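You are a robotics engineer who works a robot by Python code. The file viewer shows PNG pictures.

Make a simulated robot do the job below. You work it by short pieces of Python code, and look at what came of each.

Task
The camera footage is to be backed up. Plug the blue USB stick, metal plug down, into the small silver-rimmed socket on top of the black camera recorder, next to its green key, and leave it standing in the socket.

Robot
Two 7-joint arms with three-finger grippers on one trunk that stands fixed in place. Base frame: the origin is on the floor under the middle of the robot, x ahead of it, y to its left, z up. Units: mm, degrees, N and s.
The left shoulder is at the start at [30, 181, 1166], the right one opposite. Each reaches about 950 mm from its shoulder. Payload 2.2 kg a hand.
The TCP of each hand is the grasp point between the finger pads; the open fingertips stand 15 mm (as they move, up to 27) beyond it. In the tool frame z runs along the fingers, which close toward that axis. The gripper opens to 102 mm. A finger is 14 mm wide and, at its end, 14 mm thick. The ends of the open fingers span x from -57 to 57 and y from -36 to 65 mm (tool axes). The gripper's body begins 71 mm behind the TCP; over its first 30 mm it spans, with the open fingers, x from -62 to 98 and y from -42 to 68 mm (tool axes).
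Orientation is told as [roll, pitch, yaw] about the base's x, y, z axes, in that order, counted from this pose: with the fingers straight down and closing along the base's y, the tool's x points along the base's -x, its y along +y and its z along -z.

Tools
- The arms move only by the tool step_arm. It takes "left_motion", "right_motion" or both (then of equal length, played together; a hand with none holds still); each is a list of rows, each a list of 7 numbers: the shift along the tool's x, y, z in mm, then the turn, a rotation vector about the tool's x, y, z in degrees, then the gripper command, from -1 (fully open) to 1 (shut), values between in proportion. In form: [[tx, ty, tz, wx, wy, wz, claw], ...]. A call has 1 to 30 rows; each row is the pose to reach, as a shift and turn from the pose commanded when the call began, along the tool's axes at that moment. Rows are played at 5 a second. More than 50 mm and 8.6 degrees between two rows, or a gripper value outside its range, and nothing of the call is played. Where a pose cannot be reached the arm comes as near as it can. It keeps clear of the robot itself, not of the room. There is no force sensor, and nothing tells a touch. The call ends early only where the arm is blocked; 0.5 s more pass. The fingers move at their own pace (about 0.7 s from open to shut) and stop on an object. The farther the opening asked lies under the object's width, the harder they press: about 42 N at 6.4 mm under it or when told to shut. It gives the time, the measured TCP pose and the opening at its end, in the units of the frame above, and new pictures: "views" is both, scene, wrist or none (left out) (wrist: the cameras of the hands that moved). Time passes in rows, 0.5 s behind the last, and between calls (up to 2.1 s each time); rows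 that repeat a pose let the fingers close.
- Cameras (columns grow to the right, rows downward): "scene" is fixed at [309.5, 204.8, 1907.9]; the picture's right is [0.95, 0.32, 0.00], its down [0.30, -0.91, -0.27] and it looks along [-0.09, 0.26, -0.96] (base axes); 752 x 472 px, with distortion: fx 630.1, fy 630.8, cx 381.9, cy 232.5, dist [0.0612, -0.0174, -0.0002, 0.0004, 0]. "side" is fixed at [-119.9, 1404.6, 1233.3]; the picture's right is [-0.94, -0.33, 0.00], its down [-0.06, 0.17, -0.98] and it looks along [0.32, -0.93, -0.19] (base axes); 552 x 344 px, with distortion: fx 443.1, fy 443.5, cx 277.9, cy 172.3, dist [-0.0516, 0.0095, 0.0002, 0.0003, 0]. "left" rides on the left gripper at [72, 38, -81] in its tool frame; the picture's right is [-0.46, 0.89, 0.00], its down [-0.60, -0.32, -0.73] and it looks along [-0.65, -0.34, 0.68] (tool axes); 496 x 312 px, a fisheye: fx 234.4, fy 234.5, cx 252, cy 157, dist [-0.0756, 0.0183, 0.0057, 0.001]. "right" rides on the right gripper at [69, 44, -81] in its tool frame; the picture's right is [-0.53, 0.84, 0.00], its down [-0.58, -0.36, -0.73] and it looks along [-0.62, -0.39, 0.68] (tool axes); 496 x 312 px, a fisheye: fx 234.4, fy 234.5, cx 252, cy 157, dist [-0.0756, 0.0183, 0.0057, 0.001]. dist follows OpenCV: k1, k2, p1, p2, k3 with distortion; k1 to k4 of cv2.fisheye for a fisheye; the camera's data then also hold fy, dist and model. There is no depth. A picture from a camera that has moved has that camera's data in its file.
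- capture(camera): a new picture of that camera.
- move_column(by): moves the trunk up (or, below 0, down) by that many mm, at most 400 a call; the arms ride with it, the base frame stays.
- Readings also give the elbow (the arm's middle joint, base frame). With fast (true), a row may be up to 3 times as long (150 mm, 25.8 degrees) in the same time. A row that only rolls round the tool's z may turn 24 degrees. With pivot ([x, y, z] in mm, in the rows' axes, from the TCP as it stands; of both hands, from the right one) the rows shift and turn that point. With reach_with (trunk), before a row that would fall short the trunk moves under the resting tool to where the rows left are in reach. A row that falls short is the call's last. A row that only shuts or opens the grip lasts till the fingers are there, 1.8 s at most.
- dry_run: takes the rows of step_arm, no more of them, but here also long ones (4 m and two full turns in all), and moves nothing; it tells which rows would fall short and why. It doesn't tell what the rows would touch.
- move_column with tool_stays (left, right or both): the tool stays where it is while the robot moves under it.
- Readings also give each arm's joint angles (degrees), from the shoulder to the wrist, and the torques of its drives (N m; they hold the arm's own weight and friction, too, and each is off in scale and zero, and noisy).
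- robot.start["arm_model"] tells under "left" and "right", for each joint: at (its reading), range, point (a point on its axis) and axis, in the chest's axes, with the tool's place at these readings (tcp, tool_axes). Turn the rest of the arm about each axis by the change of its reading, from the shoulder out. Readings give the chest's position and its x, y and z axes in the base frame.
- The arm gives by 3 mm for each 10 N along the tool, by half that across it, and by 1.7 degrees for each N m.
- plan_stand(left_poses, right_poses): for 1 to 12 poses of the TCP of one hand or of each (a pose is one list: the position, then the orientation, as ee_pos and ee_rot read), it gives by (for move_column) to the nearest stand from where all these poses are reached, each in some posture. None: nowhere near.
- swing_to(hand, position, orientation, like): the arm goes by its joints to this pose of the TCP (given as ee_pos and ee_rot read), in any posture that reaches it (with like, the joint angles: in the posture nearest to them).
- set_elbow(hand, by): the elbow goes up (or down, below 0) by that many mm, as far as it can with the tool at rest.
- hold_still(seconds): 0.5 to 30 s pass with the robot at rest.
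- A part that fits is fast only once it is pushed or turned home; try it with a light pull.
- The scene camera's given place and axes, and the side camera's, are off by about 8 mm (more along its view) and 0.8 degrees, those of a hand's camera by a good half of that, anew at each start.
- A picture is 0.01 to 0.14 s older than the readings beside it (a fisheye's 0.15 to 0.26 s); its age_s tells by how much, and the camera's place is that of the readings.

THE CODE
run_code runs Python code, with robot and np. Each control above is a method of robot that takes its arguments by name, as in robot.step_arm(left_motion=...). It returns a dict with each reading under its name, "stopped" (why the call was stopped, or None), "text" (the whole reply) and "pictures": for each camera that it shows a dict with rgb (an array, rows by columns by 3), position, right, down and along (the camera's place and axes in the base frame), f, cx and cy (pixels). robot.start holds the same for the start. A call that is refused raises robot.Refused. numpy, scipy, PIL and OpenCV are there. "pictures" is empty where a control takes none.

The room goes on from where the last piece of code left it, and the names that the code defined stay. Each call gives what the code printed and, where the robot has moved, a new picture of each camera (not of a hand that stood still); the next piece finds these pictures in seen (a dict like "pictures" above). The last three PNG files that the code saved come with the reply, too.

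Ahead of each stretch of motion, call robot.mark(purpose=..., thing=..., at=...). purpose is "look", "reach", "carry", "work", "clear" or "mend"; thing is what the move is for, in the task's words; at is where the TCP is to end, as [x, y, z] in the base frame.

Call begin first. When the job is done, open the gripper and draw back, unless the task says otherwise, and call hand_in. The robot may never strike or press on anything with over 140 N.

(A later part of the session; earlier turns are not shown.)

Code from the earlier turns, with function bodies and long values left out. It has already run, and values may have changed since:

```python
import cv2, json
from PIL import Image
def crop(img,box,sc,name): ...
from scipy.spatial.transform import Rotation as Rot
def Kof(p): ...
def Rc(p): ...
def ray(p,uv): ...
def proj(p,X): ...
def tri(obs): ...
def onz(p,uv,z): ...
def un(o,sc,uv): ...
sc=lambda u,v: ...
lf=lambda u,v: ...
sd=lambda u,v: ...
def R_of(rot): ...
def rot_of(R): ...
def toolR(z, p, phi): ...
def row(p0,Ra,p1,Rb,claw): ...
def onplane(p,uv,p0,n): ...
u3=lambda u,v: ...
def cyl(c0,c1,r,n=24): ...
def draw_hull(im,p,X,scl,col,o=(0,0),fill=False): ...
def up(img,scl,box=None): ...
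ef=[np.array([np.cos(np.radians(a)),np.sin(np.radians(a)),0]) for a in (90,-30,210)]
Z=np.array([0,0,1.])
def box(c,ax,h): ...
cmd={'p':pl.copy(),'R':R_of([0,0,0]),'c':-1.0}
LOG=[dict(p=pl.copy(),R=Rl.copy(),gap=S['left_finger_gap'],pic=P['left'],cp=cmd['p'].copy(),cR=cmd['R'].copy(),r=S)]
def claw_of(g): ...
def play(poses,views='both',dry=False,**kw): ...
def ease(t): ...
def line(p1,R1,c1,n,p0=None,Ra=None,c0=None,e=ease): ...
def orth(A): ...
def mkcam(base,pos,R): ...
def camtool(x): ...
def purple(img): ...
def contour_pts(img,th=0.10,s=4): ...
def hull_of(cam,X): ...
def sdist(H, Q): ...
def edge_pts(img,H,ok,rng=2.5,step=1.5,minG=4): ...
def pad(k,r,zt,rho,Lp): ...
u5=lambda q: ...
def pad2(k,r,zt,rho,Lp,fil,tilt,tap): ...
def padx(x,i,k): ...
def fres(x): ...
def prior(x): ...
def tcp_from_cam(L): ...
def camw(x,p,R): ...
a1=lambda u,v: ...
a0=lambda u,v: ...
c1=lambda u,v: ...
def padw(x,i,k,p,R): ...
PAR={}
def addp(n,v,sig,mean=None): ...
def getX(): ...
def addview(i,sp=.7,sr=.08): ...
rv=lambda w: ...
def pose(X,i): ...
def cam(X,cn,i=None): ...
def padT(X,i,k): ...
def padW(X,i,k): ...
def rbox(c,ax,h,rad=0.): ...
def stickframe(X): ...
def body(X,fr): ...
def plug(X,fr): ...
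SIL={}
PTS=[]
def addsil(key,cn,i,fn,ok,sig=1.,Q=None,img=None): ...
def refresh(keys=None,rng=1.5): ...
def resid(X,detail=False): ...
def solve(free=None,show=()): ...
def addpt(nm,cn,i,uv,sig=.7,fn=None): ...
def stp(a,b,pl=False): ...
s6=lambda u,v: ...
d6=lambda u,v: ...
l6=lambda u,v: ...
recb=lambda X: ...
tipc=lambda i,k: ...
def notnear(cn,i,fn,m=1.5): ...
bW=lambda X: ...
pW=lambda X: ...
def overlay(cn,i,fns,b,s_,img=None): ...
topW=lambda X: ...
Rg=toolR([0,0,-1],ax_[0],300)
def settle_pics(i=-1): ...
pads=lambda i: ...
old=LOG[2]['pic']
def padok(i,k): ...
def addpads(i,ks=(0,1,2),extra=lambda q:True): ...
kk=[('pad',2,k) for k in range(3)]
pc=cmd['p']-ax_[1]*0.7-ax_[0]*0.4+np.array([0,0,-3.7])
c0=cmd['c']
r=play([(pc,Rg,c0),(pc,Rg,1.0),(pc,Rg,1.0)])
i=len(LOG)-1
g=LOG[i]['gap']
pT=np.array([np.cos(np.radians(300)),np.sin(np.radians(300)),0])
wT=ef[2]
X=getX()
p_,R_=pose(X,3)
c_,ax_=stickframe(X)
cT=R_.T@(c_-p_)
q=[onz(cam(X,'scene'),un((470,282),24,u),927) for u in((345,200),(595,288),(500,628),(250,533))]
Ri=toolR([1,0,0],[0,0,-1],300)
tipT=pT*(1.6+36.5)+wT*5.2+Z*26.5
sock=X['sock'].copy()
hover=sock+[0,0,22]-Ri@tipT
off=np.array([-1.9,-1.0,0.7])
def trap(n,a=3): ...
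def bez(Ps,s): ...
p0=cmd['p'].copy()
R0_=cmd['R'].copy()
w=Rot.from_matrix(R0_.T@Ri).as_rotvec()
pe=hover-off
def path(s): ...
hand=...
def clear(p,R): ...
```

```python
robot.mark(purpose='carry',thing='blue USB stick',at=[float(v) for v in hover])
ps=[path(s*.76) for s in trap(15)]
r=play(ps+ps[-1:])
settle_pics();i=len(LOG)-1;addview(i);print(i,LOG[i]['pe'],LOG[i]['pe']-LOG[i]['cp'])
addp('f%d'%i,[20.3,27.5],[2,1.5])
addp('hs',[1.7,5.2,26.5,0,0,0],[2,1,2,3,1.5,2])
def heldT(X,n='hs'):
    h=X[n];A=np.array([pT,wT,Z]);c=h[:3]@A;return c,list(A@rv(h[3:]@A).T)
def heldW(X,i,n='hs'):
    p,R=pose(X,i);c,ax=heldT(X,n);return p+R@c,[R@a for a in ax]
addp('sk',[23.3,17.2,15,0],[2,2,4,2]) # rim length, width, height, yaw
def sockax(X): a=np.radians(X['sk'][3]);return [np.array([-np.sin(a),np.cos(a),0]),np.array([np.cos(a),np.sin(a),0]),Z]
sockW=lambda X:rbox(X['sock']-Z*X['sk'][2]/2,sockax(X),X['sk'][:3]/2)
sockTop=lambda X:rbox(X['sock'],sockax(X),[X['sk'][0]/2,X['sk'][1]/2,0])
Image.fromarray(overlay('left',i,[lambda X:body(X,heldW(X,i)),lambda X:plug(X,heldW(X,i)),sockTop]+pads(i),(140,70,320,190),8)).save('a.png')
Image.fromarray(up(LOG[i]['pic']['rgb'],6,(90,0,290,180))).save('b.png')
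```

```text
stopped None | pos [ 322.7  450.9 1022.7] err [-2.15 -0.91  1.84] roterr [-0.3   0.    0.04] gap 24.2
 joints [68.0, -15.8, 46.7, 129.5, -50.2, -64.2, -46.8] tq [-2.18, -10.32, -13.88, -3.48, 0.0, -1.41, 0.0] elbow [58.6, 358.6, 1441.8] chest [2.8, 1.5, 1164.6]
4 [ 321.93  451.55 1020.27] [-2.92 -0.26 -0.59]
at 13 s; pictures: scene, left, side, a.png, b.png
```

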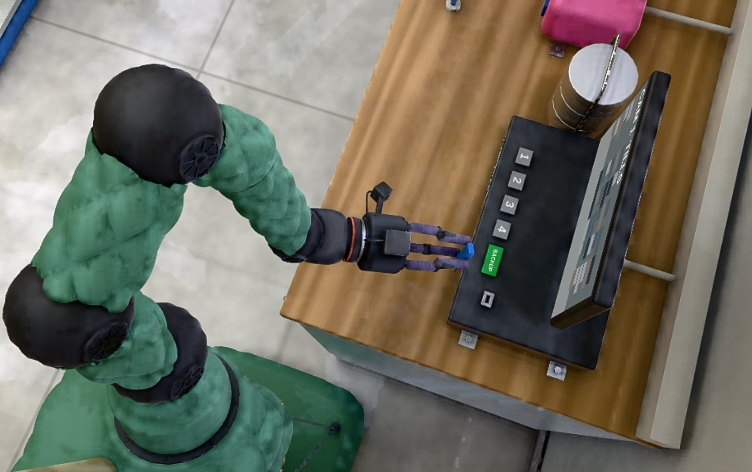

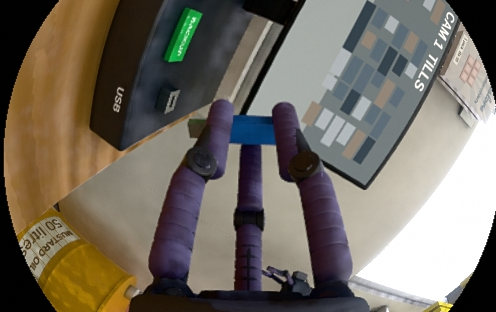

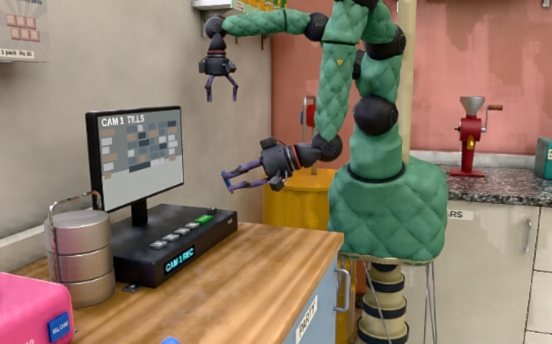

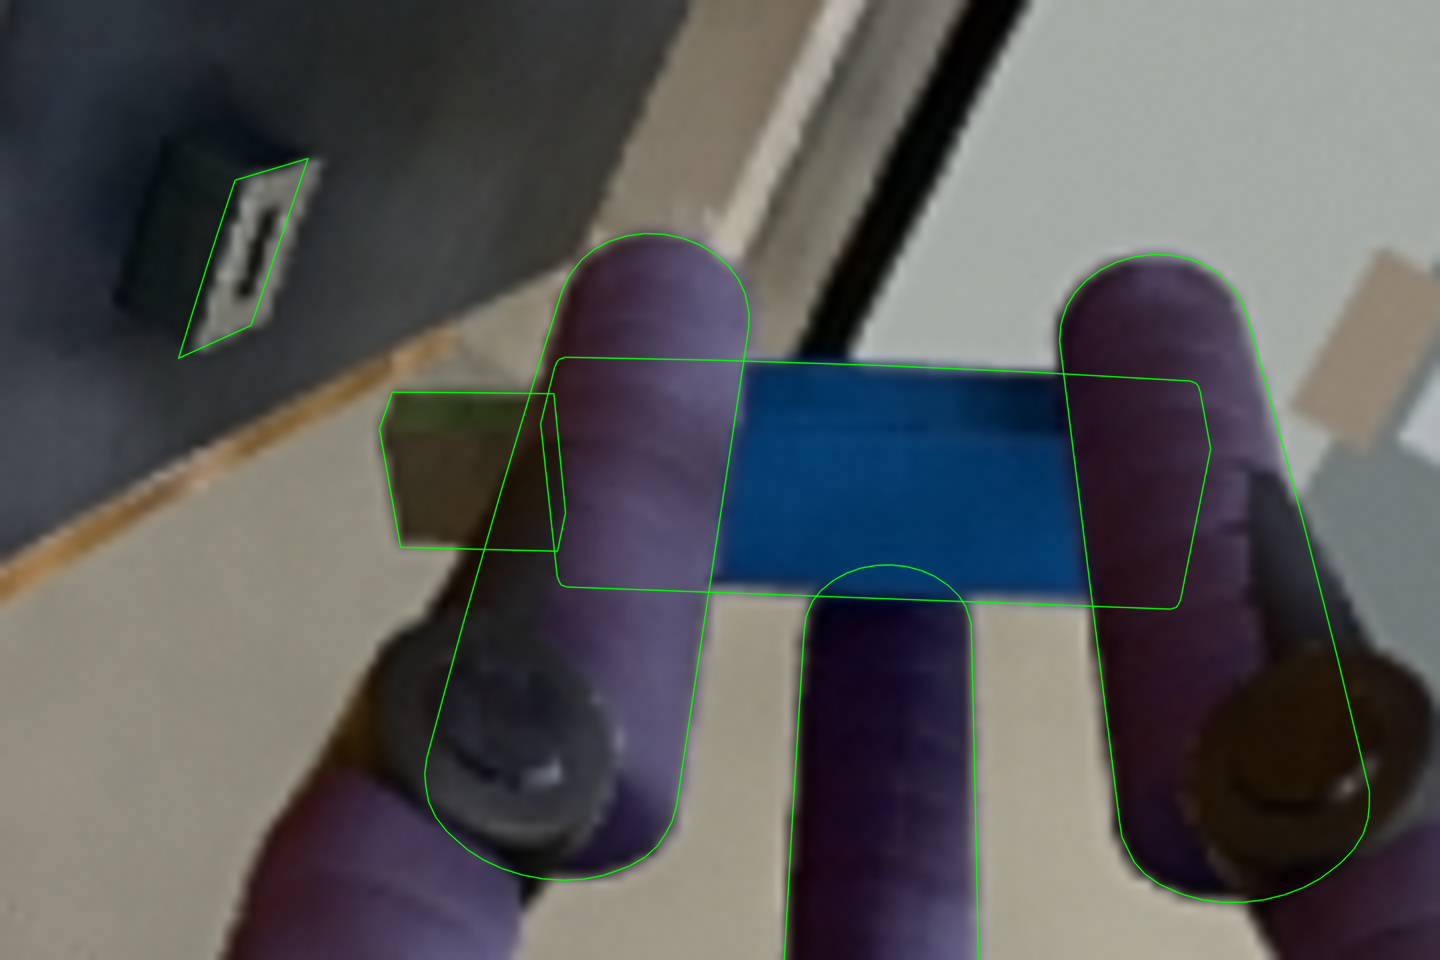

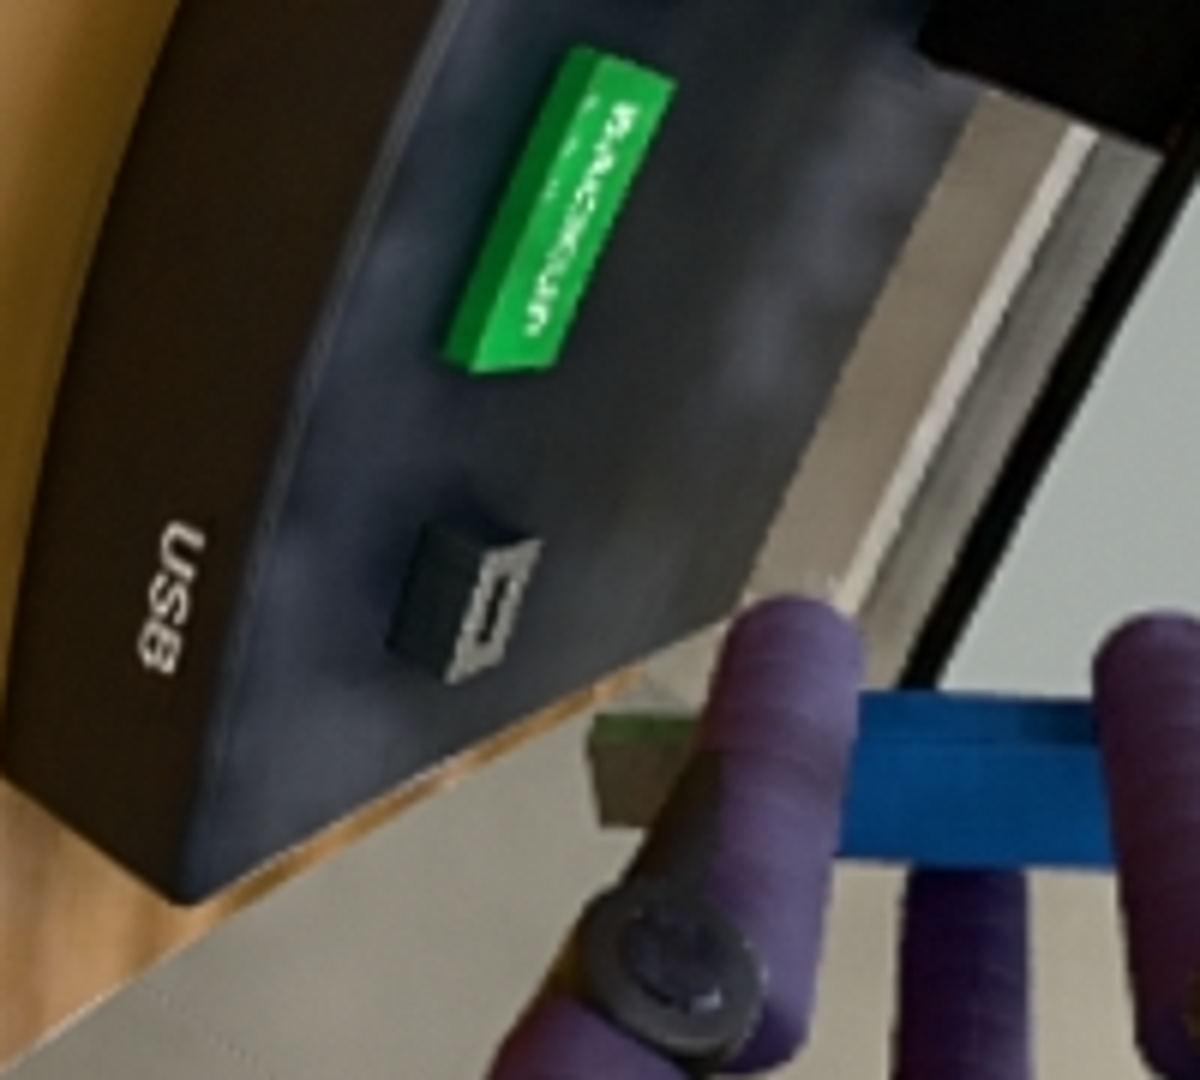

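```python
addp('gk',[45,24,8],[5,5,4])
def gpt(a,b,c=0): return lambda X:X['green']+sockax(X)[0]*a*X['gk'][0]/2+sockax(X)[1]*b*X['gk'][1]/2-Z*c*X['gk'][2]
def spt(a,b,c=0): return lambda X:X['sock']+sockax(X)[0]*a*X['sk'][0]/2+sockax(X)[1]*b*X['sk'][1]/2-Z*c*X['sk'][2]
b6=lambda q:un((90,0),6,q)
for ab,q in(((1,-1),(607,53)),((1,1),(678,83)),((-1,1),(555,367)),((-1,-1),(468,373)),((1,-1,1),(573,45)),((-1,-1,1),(442,355))): addpt('g','left',4,b6(q),.6,gpt(*ab))
for ab,q in(((1,-1),(488,548)),((1,1),(541,538)),((-1,1),(497,663)),((-1,-1),(445,684)),((-1,-1,1),(388,648)),((1,-1,1),(428,523))): addpt('s','left',4,b6(q),.7,spt(*ab))
addpt('corner_top','left',4,b6((190,906)),1);addpt('recb','left',4,b6((2,775)),1,recb)
for ab,q in(((1,-1),(779,445)),((1,1),(863,468)),((-1,1),(813,641)),((-1,-1),(727,616))): addpt('g','scene',0,s6(*q),.5,gpt(*ab))
for ab,q in(((1,-1),(345,200)),((1,1),(595,288)),((-1,1),(500,628)),((-1,-1),(250,533))): addpt('s','scene',0,un((470,282),24,q),.5,spt(*ab))
def addheld(i,n='hs'):
    X=getX();c=cam(X,'tool');Hs=[hull_of(c,padT(X,i,k)) for k in range(3)]
    free=lambda q:min(sdist(H,q[None])[0] for H in Hs)>2
    addsil(('hb',i),'tool',i,lambda X:body(X,heldT(X,n)),lambda q:free(q) and 225<q[0]<280)
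    addsil(('hp',i),'tool',i,lambda X:plug(X,heldT(X,n)),lambda q:free(q) and q[0]+.6*(q[1]-124)<203)
    return [('hb',i),('hp',i)]
ks=addheld(4);addpads(4);ks+=[('pad',4,k) for k in range(3)]
refresh(ks,2);solve(show=('hc','f4','hs','d4','sock','sk','gk','green','tz','dim'))
refresh(ks);solve(show=('hc','f4','hs','d4','sock','sk','gk','green','tz','dim'))
for k,v in resid(getX(),True).items():
    if len(v)==2 and np.abs(v).max()>.8: print(k,v)
hb=lambda i,n='hs':[lambda X:body(X,heldW(X,i,n)),lambda X:plug(X,heldW(X,i,n))]
Image.fromarray(overlay('left',4,hb(4)+[sockTop],(140,70,320,190),8)).save('a.png')
Image.fromarray(overlay('scene',4,hb(4)+pads(4),(430,222,490,282),16)).save('b.png')
Image.fromarray(overlay('side',4,hb(4)+pads(4)+[sockTop],(195,160,265,220),16)).save('c.png')
```

```text
hc [ 4.58  3.11 -0.95  0.57  0.12 -0.11] +- [0.44 0.25 0.67 0.07 0.1  0.05]
tz [861.27] +- [0.93]
dim [48.55 16.94  8.22 12.69 11.87  4.44] +- [0.39 0.31 0.43 0.35 0.33 0.4 ]
sock [405.61 421.19 927.76] +- [1.03 0.68 0.85]
green [395.78 485.63 921.9 ] +- [1.01 0.56 0.88]
d4 [-0.67 -0.29 -0.38 -0.01  0.03 -0.01] +- [0.64 0.55 0.6  0.08 0.08 0.08]
f4 [20.08 27.21] +- [0.11 0.44]
hs [ 1.84  5.39 26.42 -0.88 -0.09 -0.02] +- [0.51 0.78 1.01 2.18 1.18 1.04]
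sk [23.3  16.89 12.47 -0.03] +- [0.5  0.63 0.71 0.53]
gk [49.14 23.83  5.79] +- [0.51 0.66 0.57]
cost 109.2 1700
hc [ 4.6   3.12 -0.93  0.57  0.11 -0.11] +- [0.44 0.25 0.67 0.07 0.1  0.05]
tz [861.29] +- [0.93]
dim [48.55 16.95  8.21 12.69 11.87  4.44] +- [0.39 0.31 0.43 0.35 0.33 0.4 ]
sock [405.6  421.2  927.77] +- [1.03 0.69 0.85]
green [395.77 485.63 921.93] +- [1.01 0.56 0.88]
d4 [-0.68 -0.29 -0.38 -0.01  0.03 -0.01] +- [0.64 0.55 0.6  0.08 0.08 0.08]
f4 [20.09 27.22] +- [0.11 0.44]
hs [ 1.81  5.4  26.46 -0.89 -0.11 -0.04] +- [0.51 0.78 1.01 2.17 1.18 1.04]
sk [23.31 16.89 12.47 -0.02] +- [0.5  0.63 0.71 0.53]
gk [49.14 23.83  5.88] +- [0.51 0.66 0.57]
cost 108.3 1702
('corner_top', 'left', 0, 34) [-0.01  1.23]
('recb', 'left', 4, 65) [-1.11 -0.67]
at 13 s; pictures: a.png, b.png, c.png
```

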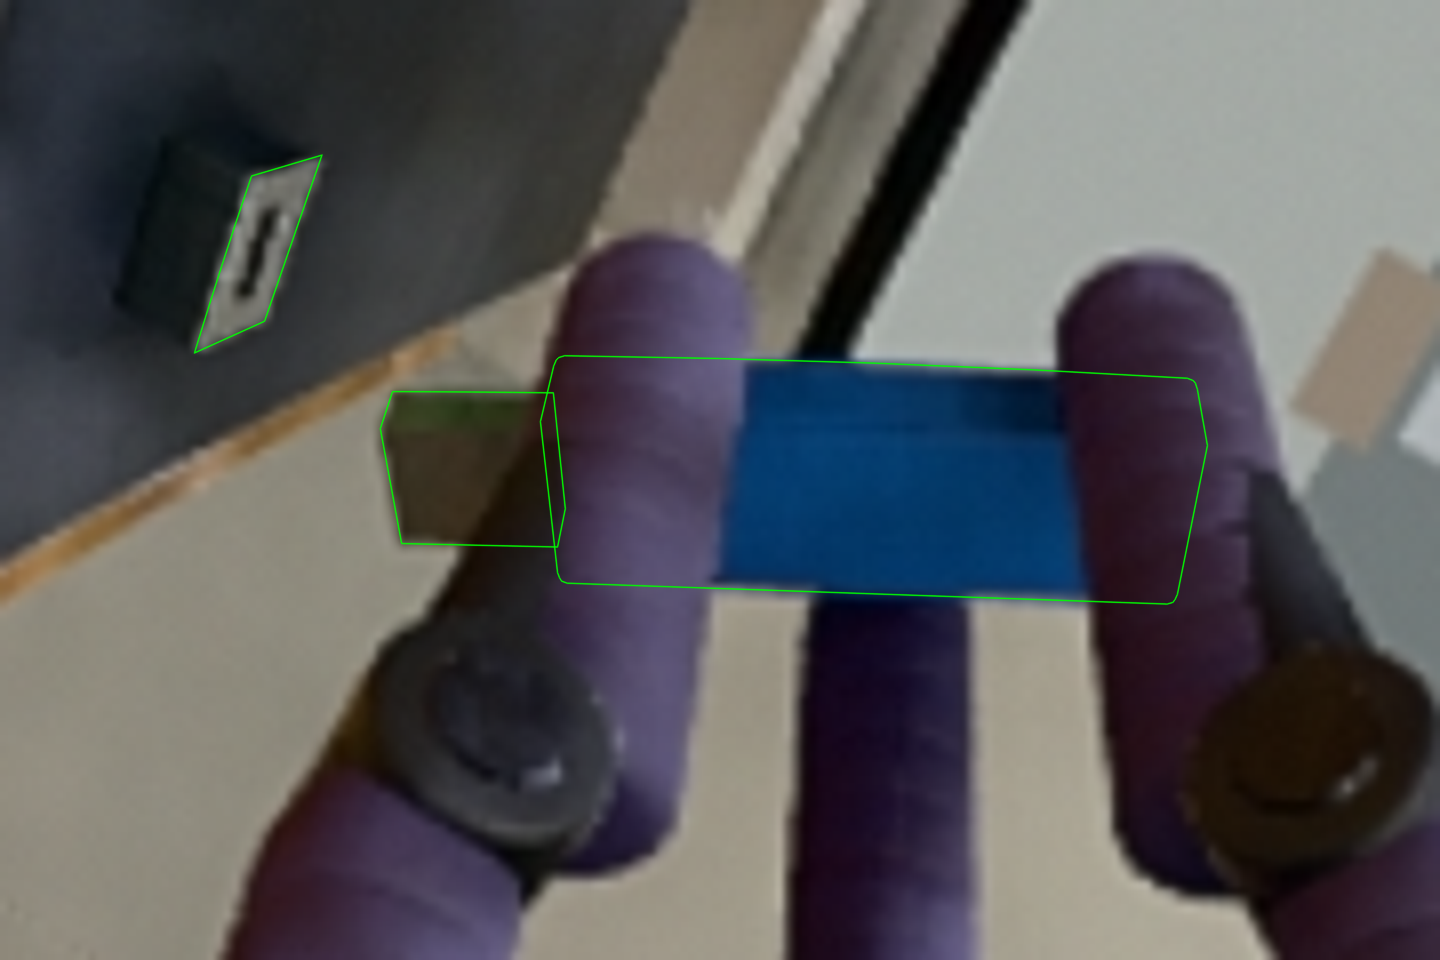

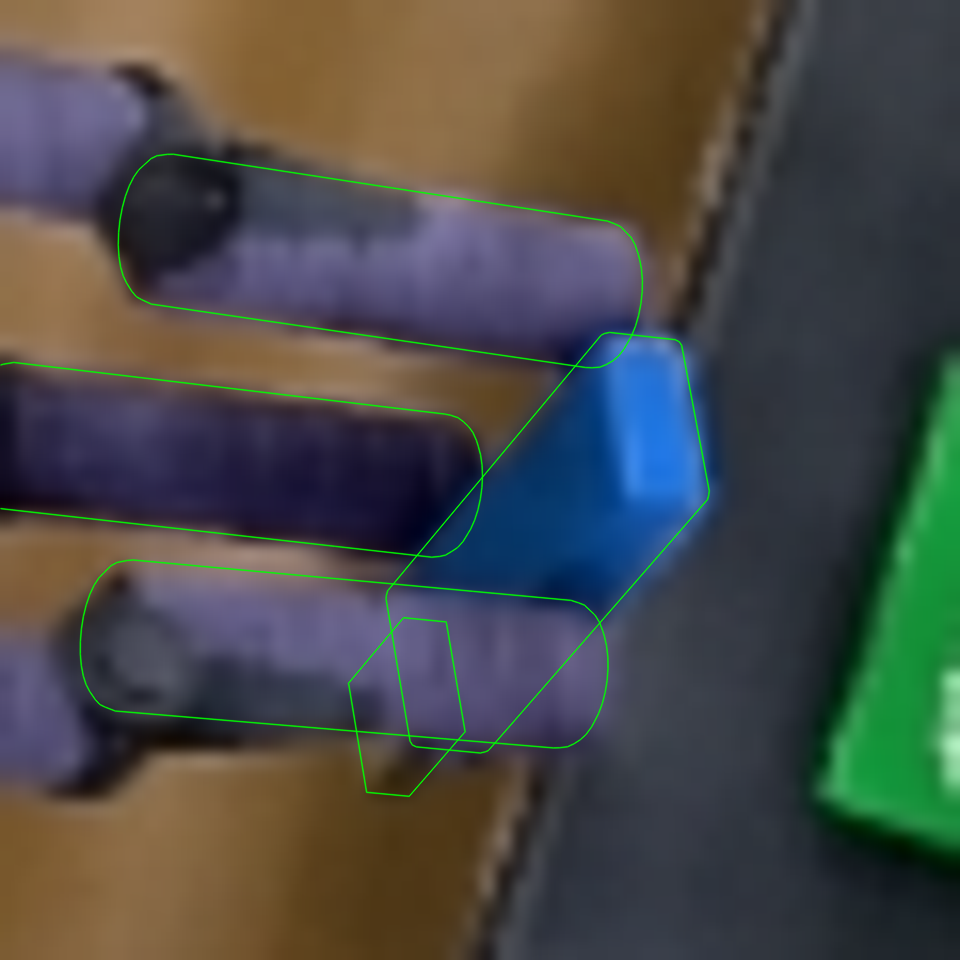

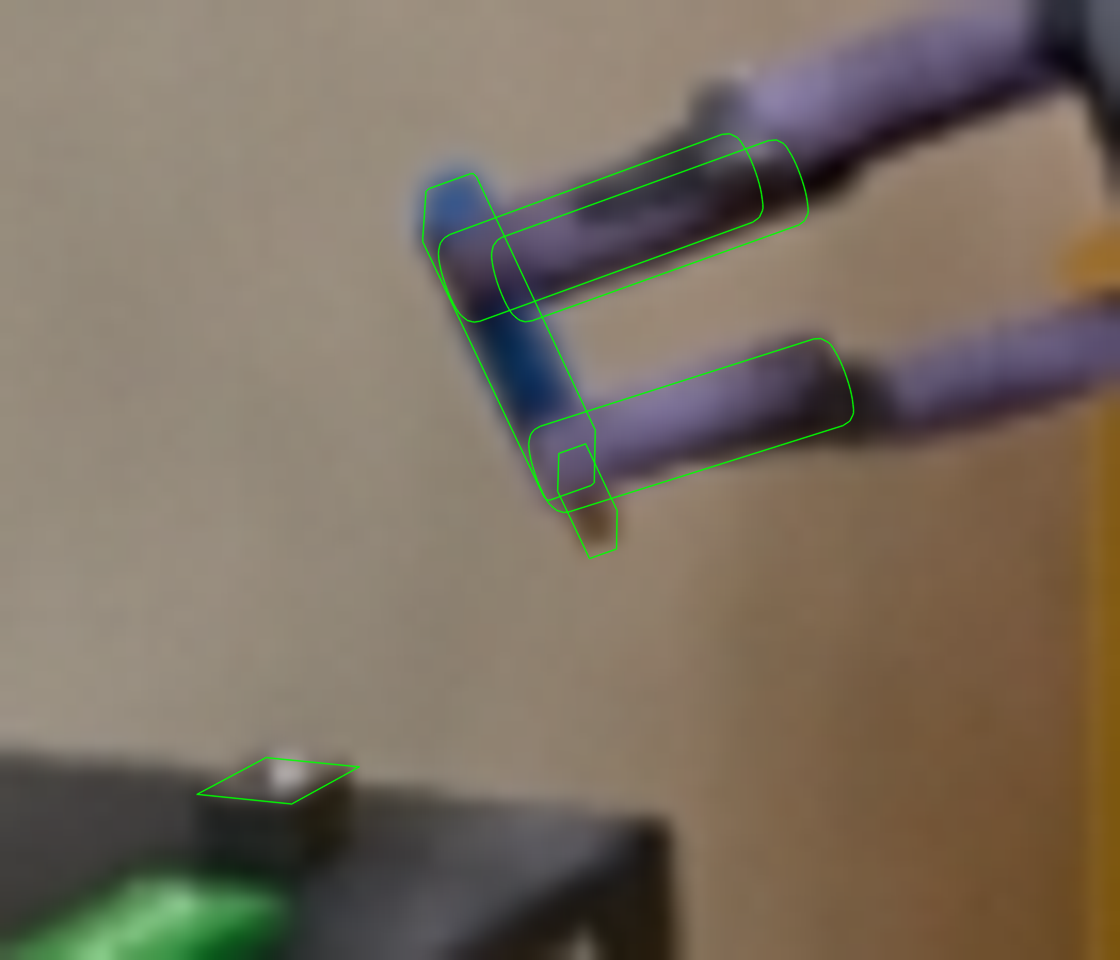

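```python
X=getX()
def tipT_(X,n='hs'): c,ax=heldT(X,n);return c+ax[0]*(X['dim'][0]/2+X['dim'][3])
off=np.array([-3,-.7,0.])
hover=X['sock']+[0,0,12]-Ri@tipT_(X);print(hover)
p0=cmd['p'].copy();Ra=cmd['R'].copy();w=Rot.from_matrix(Ra.T@Ri).as_rotvec();pe=hover-off
ps=[(bez([p0,pe+[-8,3,28],pe],s),Ra@Rot.from_rotvec(w*min(1,s/.93)).as_matrix(),1.0) for s in trap(8)]
for p,R,_ in ps: print(p,clear(p,R),p+off+R@tipT_(X)-X['sock'])
robot.mark(purpose='carry',thing='blue USB stick',at=[float(v) for v in hover])
r=play(ps+ps[-1:])
settle_pics();i=len(LOG)-1;addview(i);print(i,LOG[i]['pe'],LOG[i]['pe']-LOG[i]['cp'])
addp('f%d'%i,PAR['f4'][0],[1,1])
greenTop=lambda X:rbox(X['green'],sockax(X),[X['gk'][0]/2,X['gk'][1]/2,0])
Image.fromarray(overlay('left',i,hb(i)+[sockTop],(130,90,230,170),12)).save('a.png')
Image.fromarray(up(LOG[i]['pic']['rgb'],5,(50,0,290,260))).save('b.png')
Image.fromarray(overlay('scene',i,hb(i)+[sockTop],(460,265,520,325),16)).save('c.png')
```

```text
[379.21 426.63 978.55]
[ 329.03  449.99 1019.59] [113.38  54.82 116.7 ] [-61.8   16.37  49.67]
[ 338.56  445.85 1016.32] [110.65  50.67 107.53] [-51.33  13.17  46.55]
[ 351.83  440.12 1010.49] [105.87  45.87  95.09] [-36.51   8.84  41.12]
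[ 363.87  434.95 1003.12] [99.91 39.91 84.33] [-22.67   5.07  34.38]
[373.07 431.05 994.82] [91.72 33.24 76.76] [-11.61   2.4   26.9 ]
[378.93 428.63 986.54] [79.45 26.61 72.65] [-4.07  0.91 19.52]
[381.44 427.63 980.94] [72.18 21.84 71.06] [-0.77  0.29 14.39]
[382.21 427.33 978.55] [69.79 19.45 70.29] [ 0.  0. 12.]
stopped None | pos [378.7 425.4 980. ] err [-3.51 -1.93  1.45] roterr [-0.3  0.  -0.2] gap 24.2
 joints [67.9, 4.4, 58.3, 104.0, -68.7, -85.2, -67.7] tq [-2.72, -14.32, -13.24, -1.56, -0.02, -1.45, 0.01] elbow [104.2, 435.7, 1327.0] chest [3.0, 1.7, 1164.6]
5 [377.29 425.04 979.56] [-4.92 -2.29  1.01]
at 15 s; pictures: scene, left, side, a.png, b.png, c.png
```

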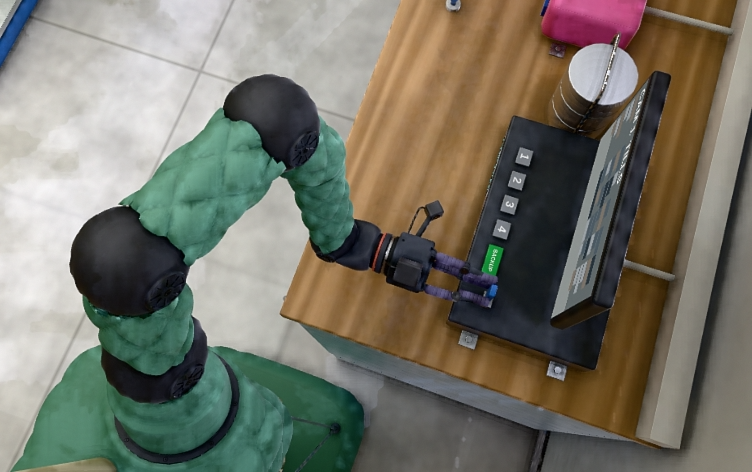

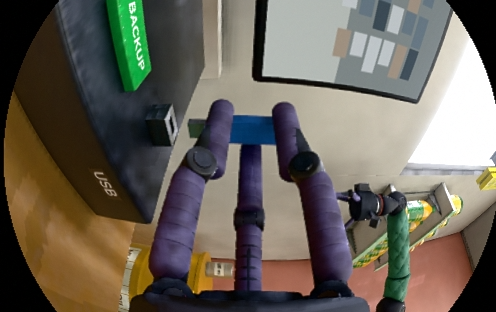

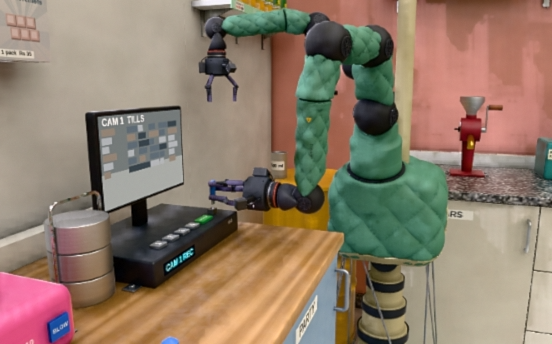

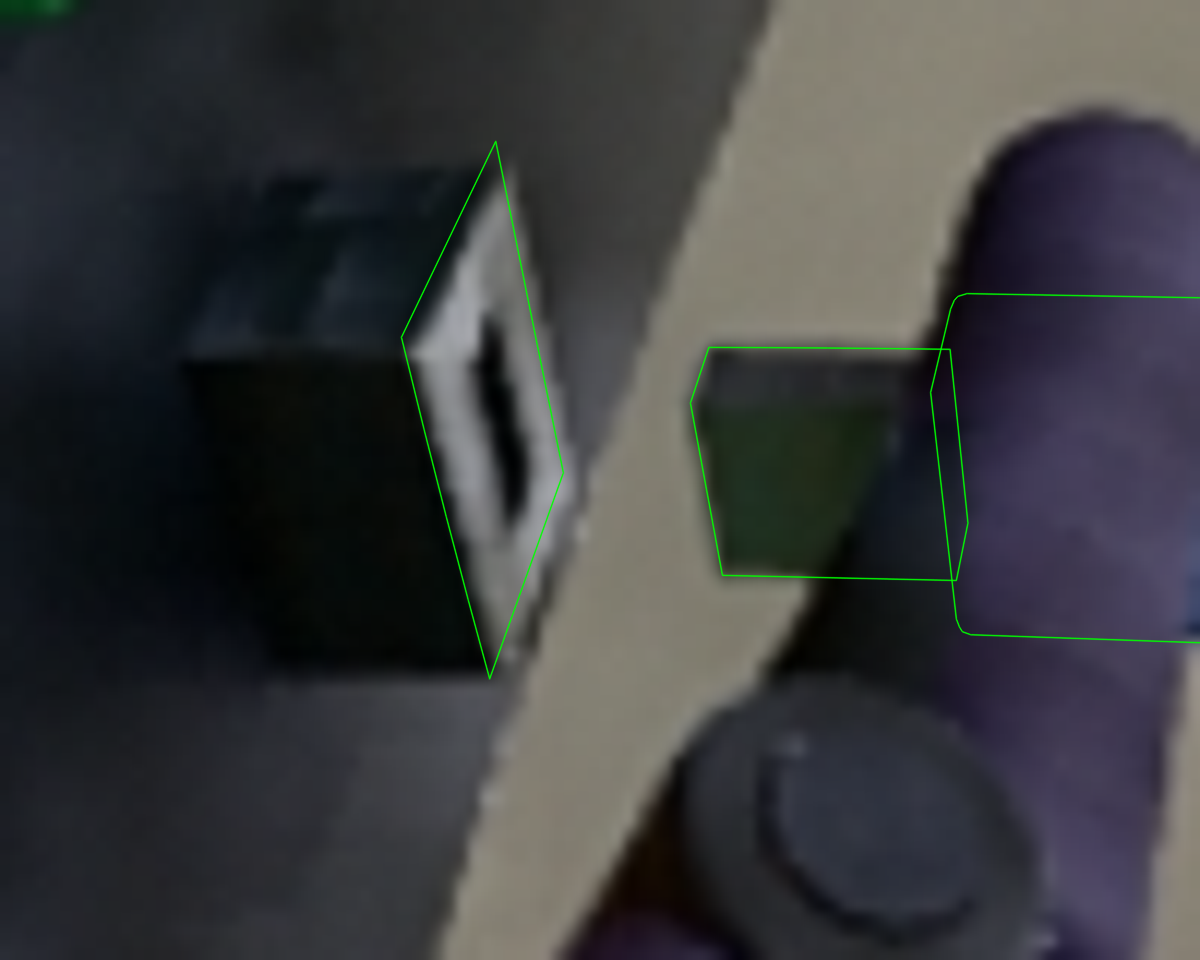

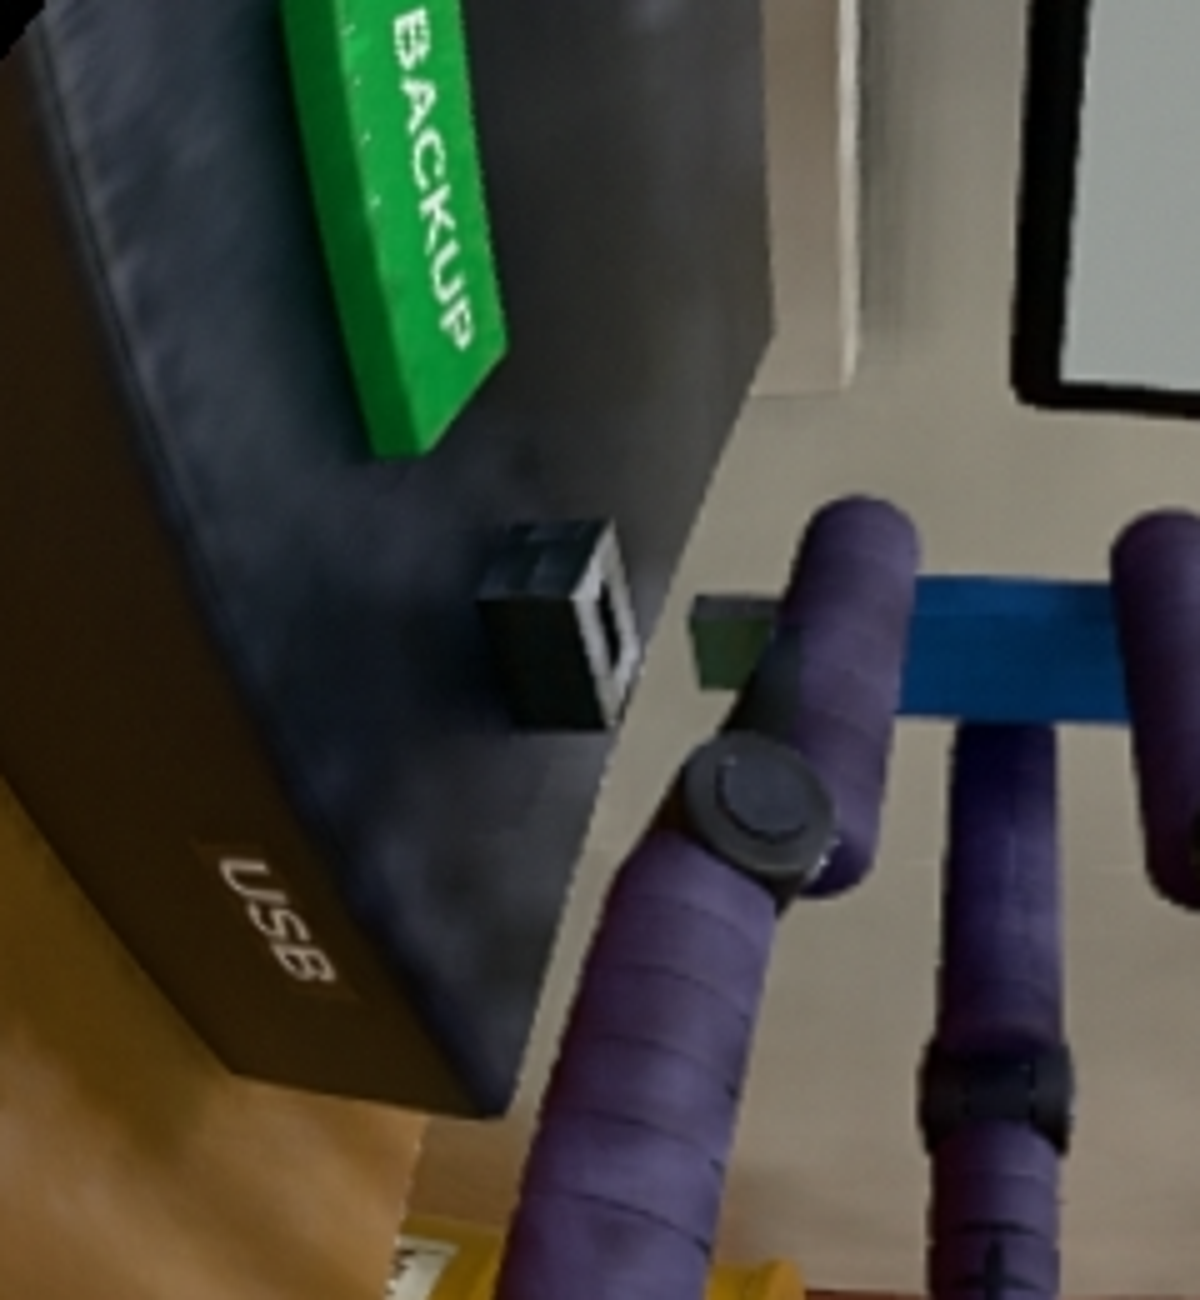

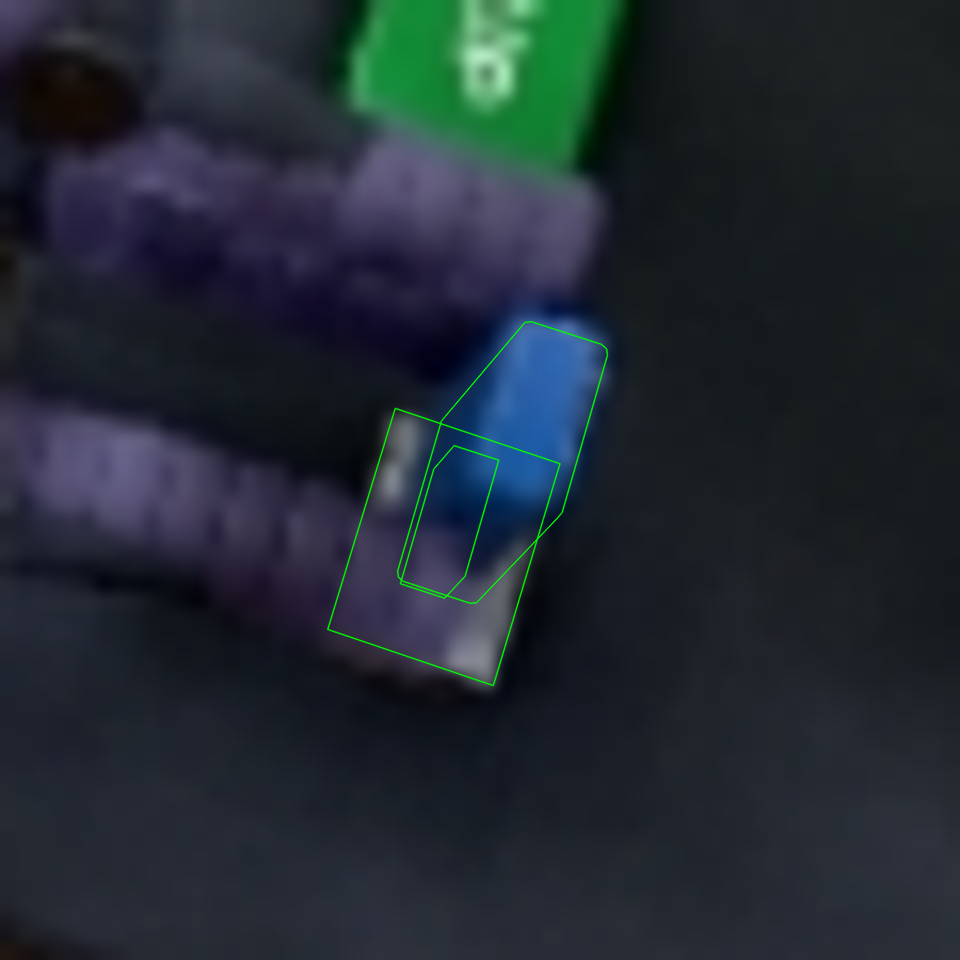

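```python
a12=lambda q:un((130,90),12,q);b5=lambda q:un((50,0),5,q)
for ab,q in(((1,-1),(405,357)),((1,1),(507,160)),((-1,1),(578,480)),((-1,-1),(498,672)),((-1,-1,1),(262,678)),((1,-1,1),(183,362))): addpt('s','left',5,a12(q),.7,spt(*ab))
for ab,q in(((-1,-1),(424,453)),((-1,1),(507,352)),((-1,-1,1),(378,459))): addpt('g','left',5,b5(q),.8,gpt(*ab))
addpt('corner_top','left',5,b5((503,1116)),1.5);addpt('recb','left',5,b5((235,1074)),1.5,recb)
solve(['d5','sock','sk','green','gk'])
def rect(c,ax,h): return np.array([c+ax[0]*a*h[0]+ax[1]*b*h[1] for a in np.linspace(-1,1,7) for b in np.linspace(-1,1,3)])
sockTop=lambda X:rect(X['sock'],sockax(X),X['sk'][:2]/2)
addp('hole',[13,5.5],[1,1])
holeTop=lambda X:rect(X['sock']-Z*1.5,sockax(X),X['hole']/2)
T=lambda q:True
addsil(('rim','left',4),'left',4,sockTop,T,.8);addsil(('rim','left',5),'left',5,sockTop,T,.8);addsil(('rim','scene'),'scene',0,sockTop,T,.8,img=np.mean([LOG[j]['scene']['rgb'].astype(float) for j in range(5)],0))
addsil(('gr','scene'),'scene',0,lambda X:rect(X['green'],sockax(X),X['gk'][:2]/2),T,1.)
def endface(i,n='hs'):
    def fn(X):
        c,ax=heldW(X,i,n);d=X['dim'];return rect(c-ax[0]*d[0]/2,[ax[1],ax[2]],d[1:3]/2-.2)
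    return fn
for j in(4,5): addsil(('end',j),'scene',j,endface(j),T,.8)
ks=addheld(5)+[('rim','left',4),('rim','left',5),('rim','scene'),('gr','scene'),('end',4),('end',5)]
def report(i,names,sz,cov,n='hs'):
    def g(X):
        c,ax=heldW(X,i,n);return np.r_[c+ax[0]*(X['dim'][0]/2+X['dim'][3])-X['sock'],np.degrees(ax[0][:2]),np.degrees(ax[1]@sockax(X)[1])]
    X=getX();g0=g(X);J=[]
    for j,nn in enumerate(names):
        for k in range(sz[j+1]-sz[j]):
            Y=dict(X);Y[nn]=X[nn].copy();Y[nn][k]+=.01;J.append((g(Y)-g0)/.01)
    J=np.array(J).T;print('tip-sock, lean x,y, yaw:',g0,'+-',np.sqrt(np.diag(J@cov@J.T)));return g0
for it in range(2):
    refresh(ks,1.3);o=solve(show=('hc','hs','d5','sock','sk','gk','dim') if it else ());report(5,*o)
for k,v in resid(getX(),True).items():
    if len(v)==2 and np.abs(v).max()>.9: print(k,v)
Image.fromarray(overlay('left',5,hb(5)+[sockTop,holeTop],(130,90,230,170),12)).save('a.png')
Image.fromarray(np.hstack([overlay('scene',5,[endface(5),sockTop],(473,275,508,315),16),overlay('scene',4,[endface(4)],(450,232,485,272),16),overlay('scene',0,[sockTop,holeTop],(473,275,508,315),16)])).save('b.png')
Image.fromarray(overlay('side',5,hb(5)+[sockTop],(195,172,245,222),18)).save('c.png')
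```

```text
cost 105.1 1639
cost 128.8 2035
tip-sock, lean x,y, yaw: [-2.06 -0.88 12.51  0.02 -0.15  1.19] +- [1.07 0.92 0.37 0.97 0.87 1.59]
hc [ 4.77  3.25 -1.33  0.57  0.12 -0.1 ] +- [0.4  0.23 0.6  0.07 0.1  0.05]
dim [48.53 16.78  8.5  12.61 11.85  4.5 ] +- [0.36 0.24 0.31 0.34 0.31 0.37]
sock [405.61 420.78 927.92] +- [0.79 0.56 0.53]
hs [ 2.1   5.49 26.43 -1.38  0.15 -0.18] +- [0.4  0.52 0.71 1.53 0.96 0.87]
sk [22.88 16.79 13.31 -0.09] +- [0.27 0.27 0.38 0.39]
gk [49.26 23.63  5.78] +- [0.4  0.39 0.42]
d5 [-0.23  0.62 -0.09  0.03 -0.01 -0.  ] +- [0.52 0.48 0.45 0.08 0.08 0.08]
cost 129.4 2036
tip-sock, lean x,y, yaw: [-2.11 -0.87 12.53  0.05 -0.17  1.18] +- [1.07 0.92 0.37 0.97 0.86 1.58]
('corner_top', 'left', 0, 34) [-0.07  1.22]
('recb', 'left', 4, 65) [-1.08 -0.6 ]
('s', 'left', 5, 77) [0.19 1.01]
('s', 'left', 5, 78) [1.77 0.02]
('g', 'left', 5, 81) [ 0.7 -1.2]
('recb', 'left', 5, 84) [-0.66 -1.21]
at 15 s; pictures: a.png, b.png, c.png
```

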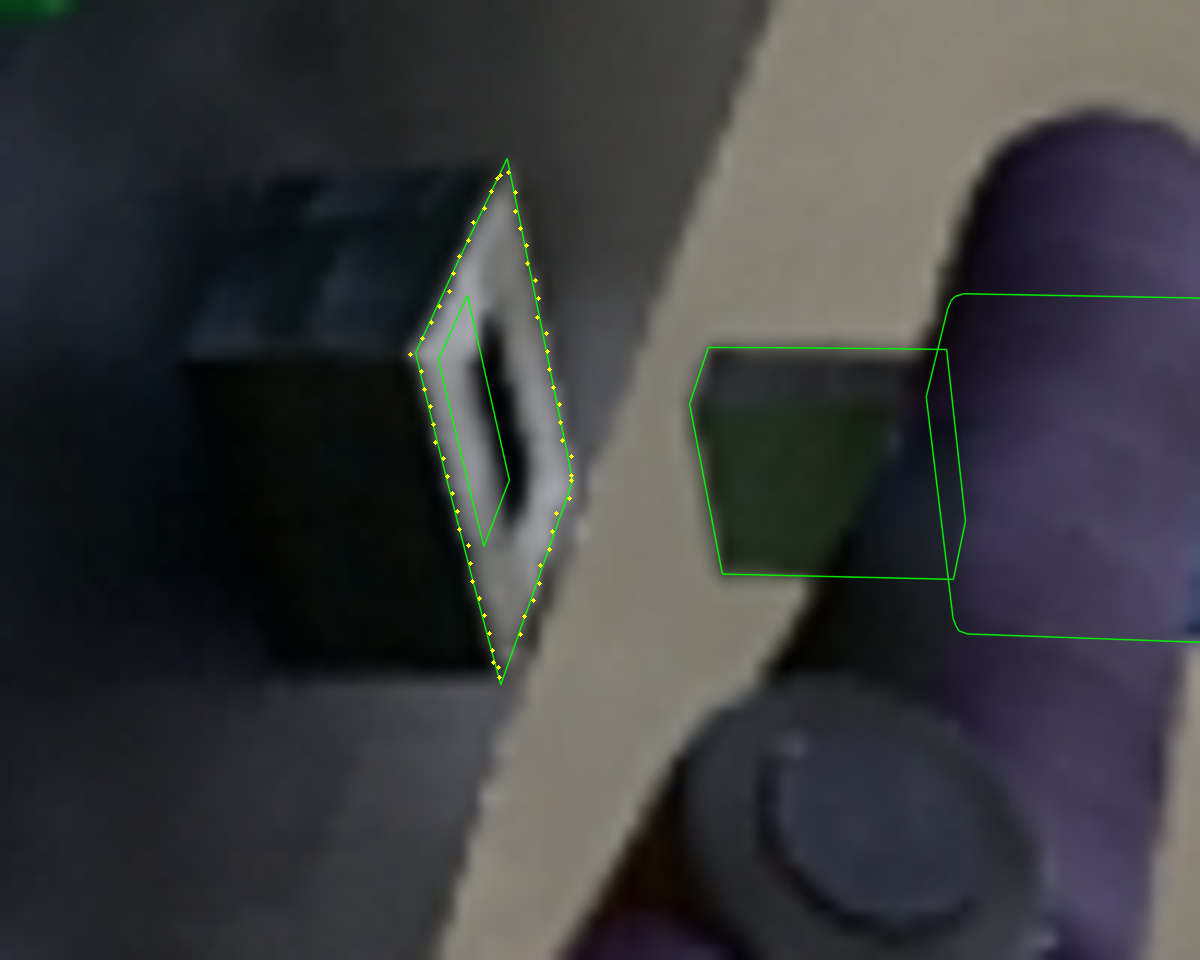

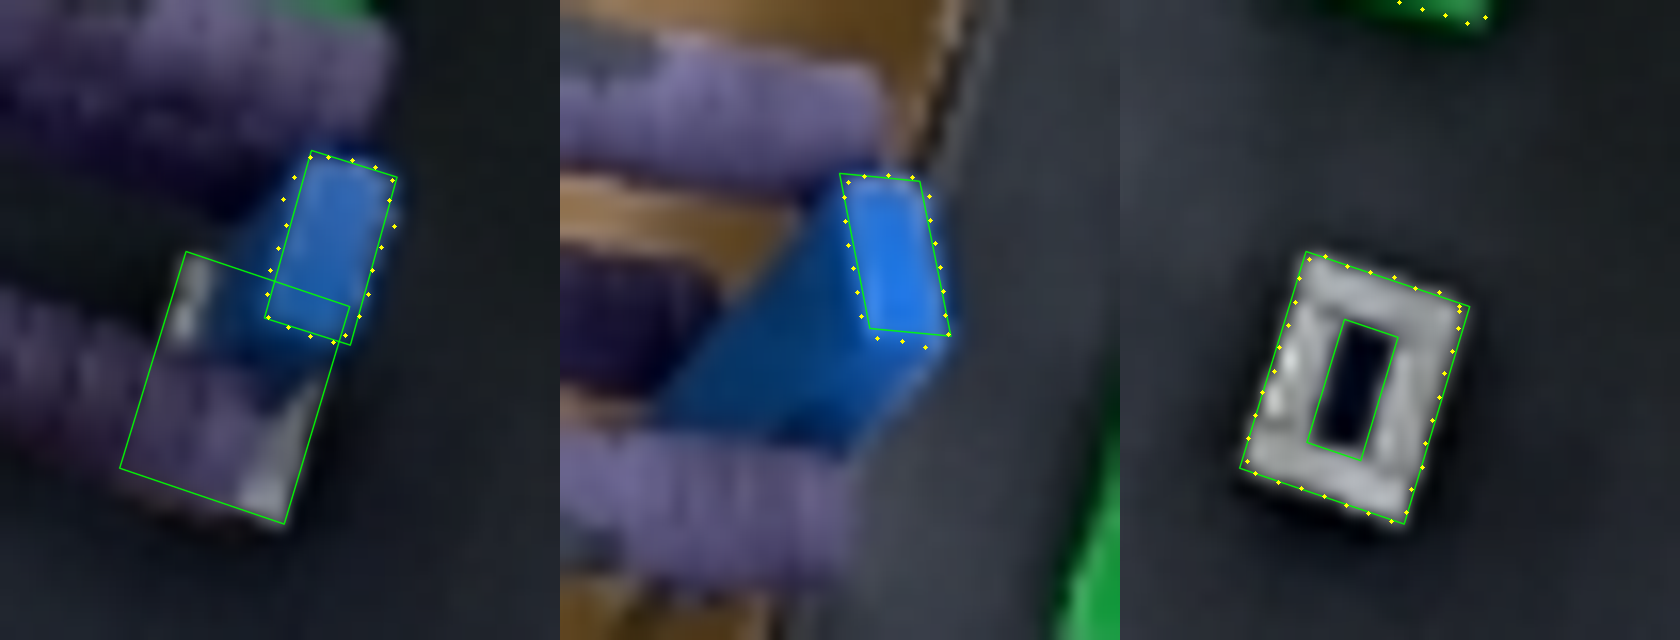

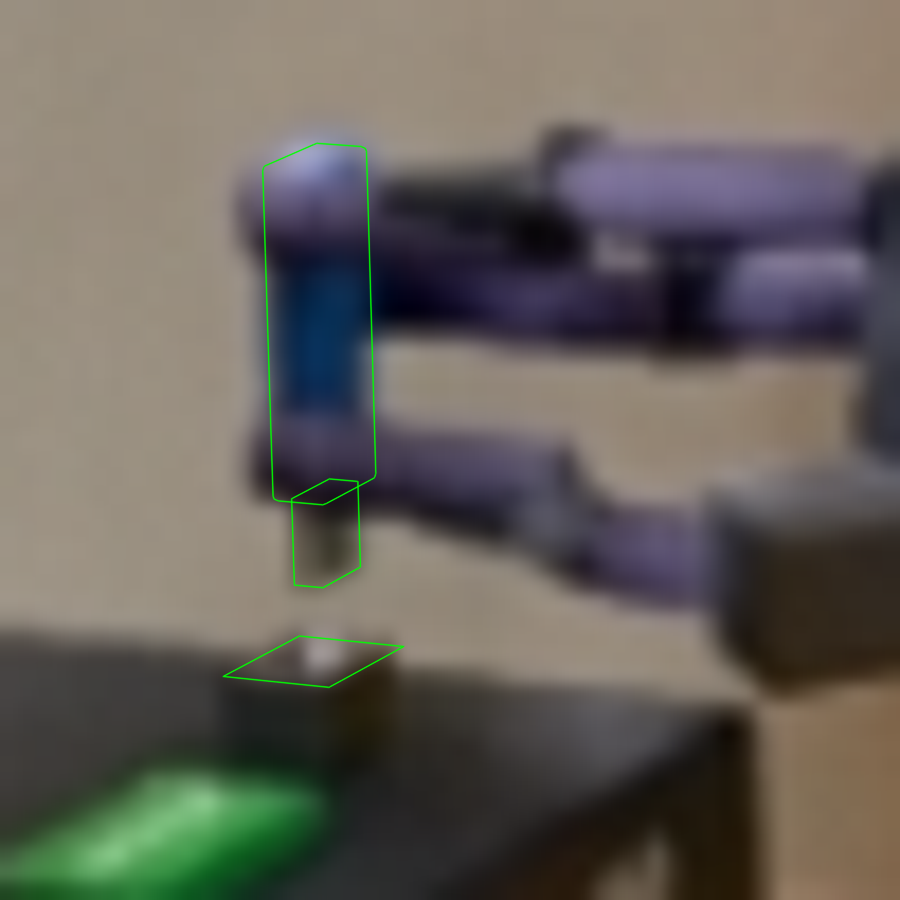

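```python
EXTRA={}
_res=resid
def resid(X,detail=False):
    out=_res(X,detail)
    for k,fn in EXTRA.items(): out[k]=np.atleast_1d(fn(X))
    return out
def contact(X):
    r=X['f4'][0]+.05;rho=X['fg'][0];W=X['dim'][1]
    return [(X['hs'][1]-((r-rho-W/2)/3+2*(-(r/2-rho)+W/2)/3))/.25,X['hs'][5]/.35]
EXTRA['contact']=contact
def ontable(X):
    c,ax=heldW(X,3);return [(c[2]-X['dim'][2]/2-X['tz'][0])/.4,np.degrees(ax[0][2])/.4,np.degrees(ax[1][2])/1.,((c-stickframe(X)[0])@ax[0])/.4,((c-stickframe(X)[0])@ax[1])/1.]
EXTRA['table']=ontable
# relative pose of views 2 and 3 from the desk's grain
g2=cv2.cvtColor(LOG[2]['pic']['rgb'].astype(np.uint8),cv2.COLOR_RGB2GRAY);g3=cv2.cvtColor(LOG[3]['pic']['rgb'].astype(np.uint8),cv2.COLOR_RGB2GRAY)
for nm,q in dict(usb=(118,241),sock=(125,267),rec=(300,257),corner=(86,237),pink=(452,250),cornerb=(96,208)).items():
    a=np.array([[q]],np.float32);b,st_,_=cv2.calcOpticalFlowPyrLK(g2,g3,a,None,winSize=(13,13),maxLevel=1);print(nm,(b-a).ravel())
PTS[:]=[p for p in PTS if not(p[0]=='s' and p[2]==5 and p[1]=='left' and False)]
o=solve(show=('hc','hs','d3','d5','sock','dim','tz'));report(5,*o)
X=getX();print(resid(X)['contact'],resid(X)['table'])
holeTop=lambda X:rect(X['sock'],sockax(X),X['hole']/2)
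addsil(('hole','scene'),'scene',0,holeTop,T,.8,img=SIL['rim','scene']['img']);addsil(('hole',5),'left',5,holeTop,T,.8)
refresh([('hole','scene'),('hole',5)],1.);solve(['hole'],'all')
Image.fromarray(overlay('left',5,hb(5)+[sockTop,holeTop],(150,98,210,152),20)).save('a.png')
for j in range(6): print(j,pose(X,j)[0]-LOG[j]['cp'],LOG[j]['pe']-pose(X,j)[0],LOG[j]['p']-pose(X,j)[0])
```

```text
usb [-0.83  1.38]
sock [-0.85  1.  ]
rec [-0.68  1.5 ]
corner [-0.71  0.66]
pink [-0.02  1.21]
cornerb [-0.91  0.99]
hc [ 4.86  3.3  -1.39  0.57  0.12 -0.1 ] +- [0.39 0.22 0.58 0.07 0.1  0.05]
tz [861.39] +- [0.68]
dim [48.55 16.78  8.44 12.6  11.81  4.43] +- [0.35 0.24 0.3  0.33 0.31 0.36]
sock [405.43 420.89 927.96] +- [0.67 0.49 0.54]
d3 [-0.13  0.2   0.41  0.   -0.    0.  ] +- [0.59 0.47 0.51 0.08 0.08 0.08]
hs [ 1.97  5.13 26.08 -0.55 -0.03 -0.02] +- [0.31 0.23 0.52 0.86 0.3  0.27]
d5 [-0.16  0.47 -0.12  0.03 -0.01 -0.  ] +- [0.51 0.45 0.49 0.08 0.08 0.08]
cost 130.8 2043
tip-sock, lean x,y, yaw: [-2.33 -0.66 12.57 -0.13 -0.01  0.36] +- [0.45 0.38 0.23 0.31 0.28 0.95]
[ 0.27 -0.04] [-0.23  0.12 -0.62  0.16  0.2 ]
hole [12.88  5.12] +- [0.57 0.42]
cost 120.1 1975
0 [-2.53 -0.44 -0.65] [ 0.13 -0.03 -0.06] [2.53 0.44 0.65]
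1 [-3.32 -0.93  1.38] [-1.17  0.22  0.31] [ 1.17 -1.05  0.12]
2 [-2.29 -1.15  1.09] [ 0.4  -0.46 -0.41] [ 1.38 -0.44  0.65]
3 [-1.84 -1.12  4.55] [ 0.13 -0.2  -0.41] [ 0.78 -0.05 -1.41]
4 [-3.27 -0.95 -0.83] [0.35 0.7  0.24] [1.12 0.04 2.68]
5 [-5.08 -1.83  0.89] [ 0.16 -0.47  0.12] [ 1.57 -0.1   0.56]
at 15 s; pictures: a.png
```

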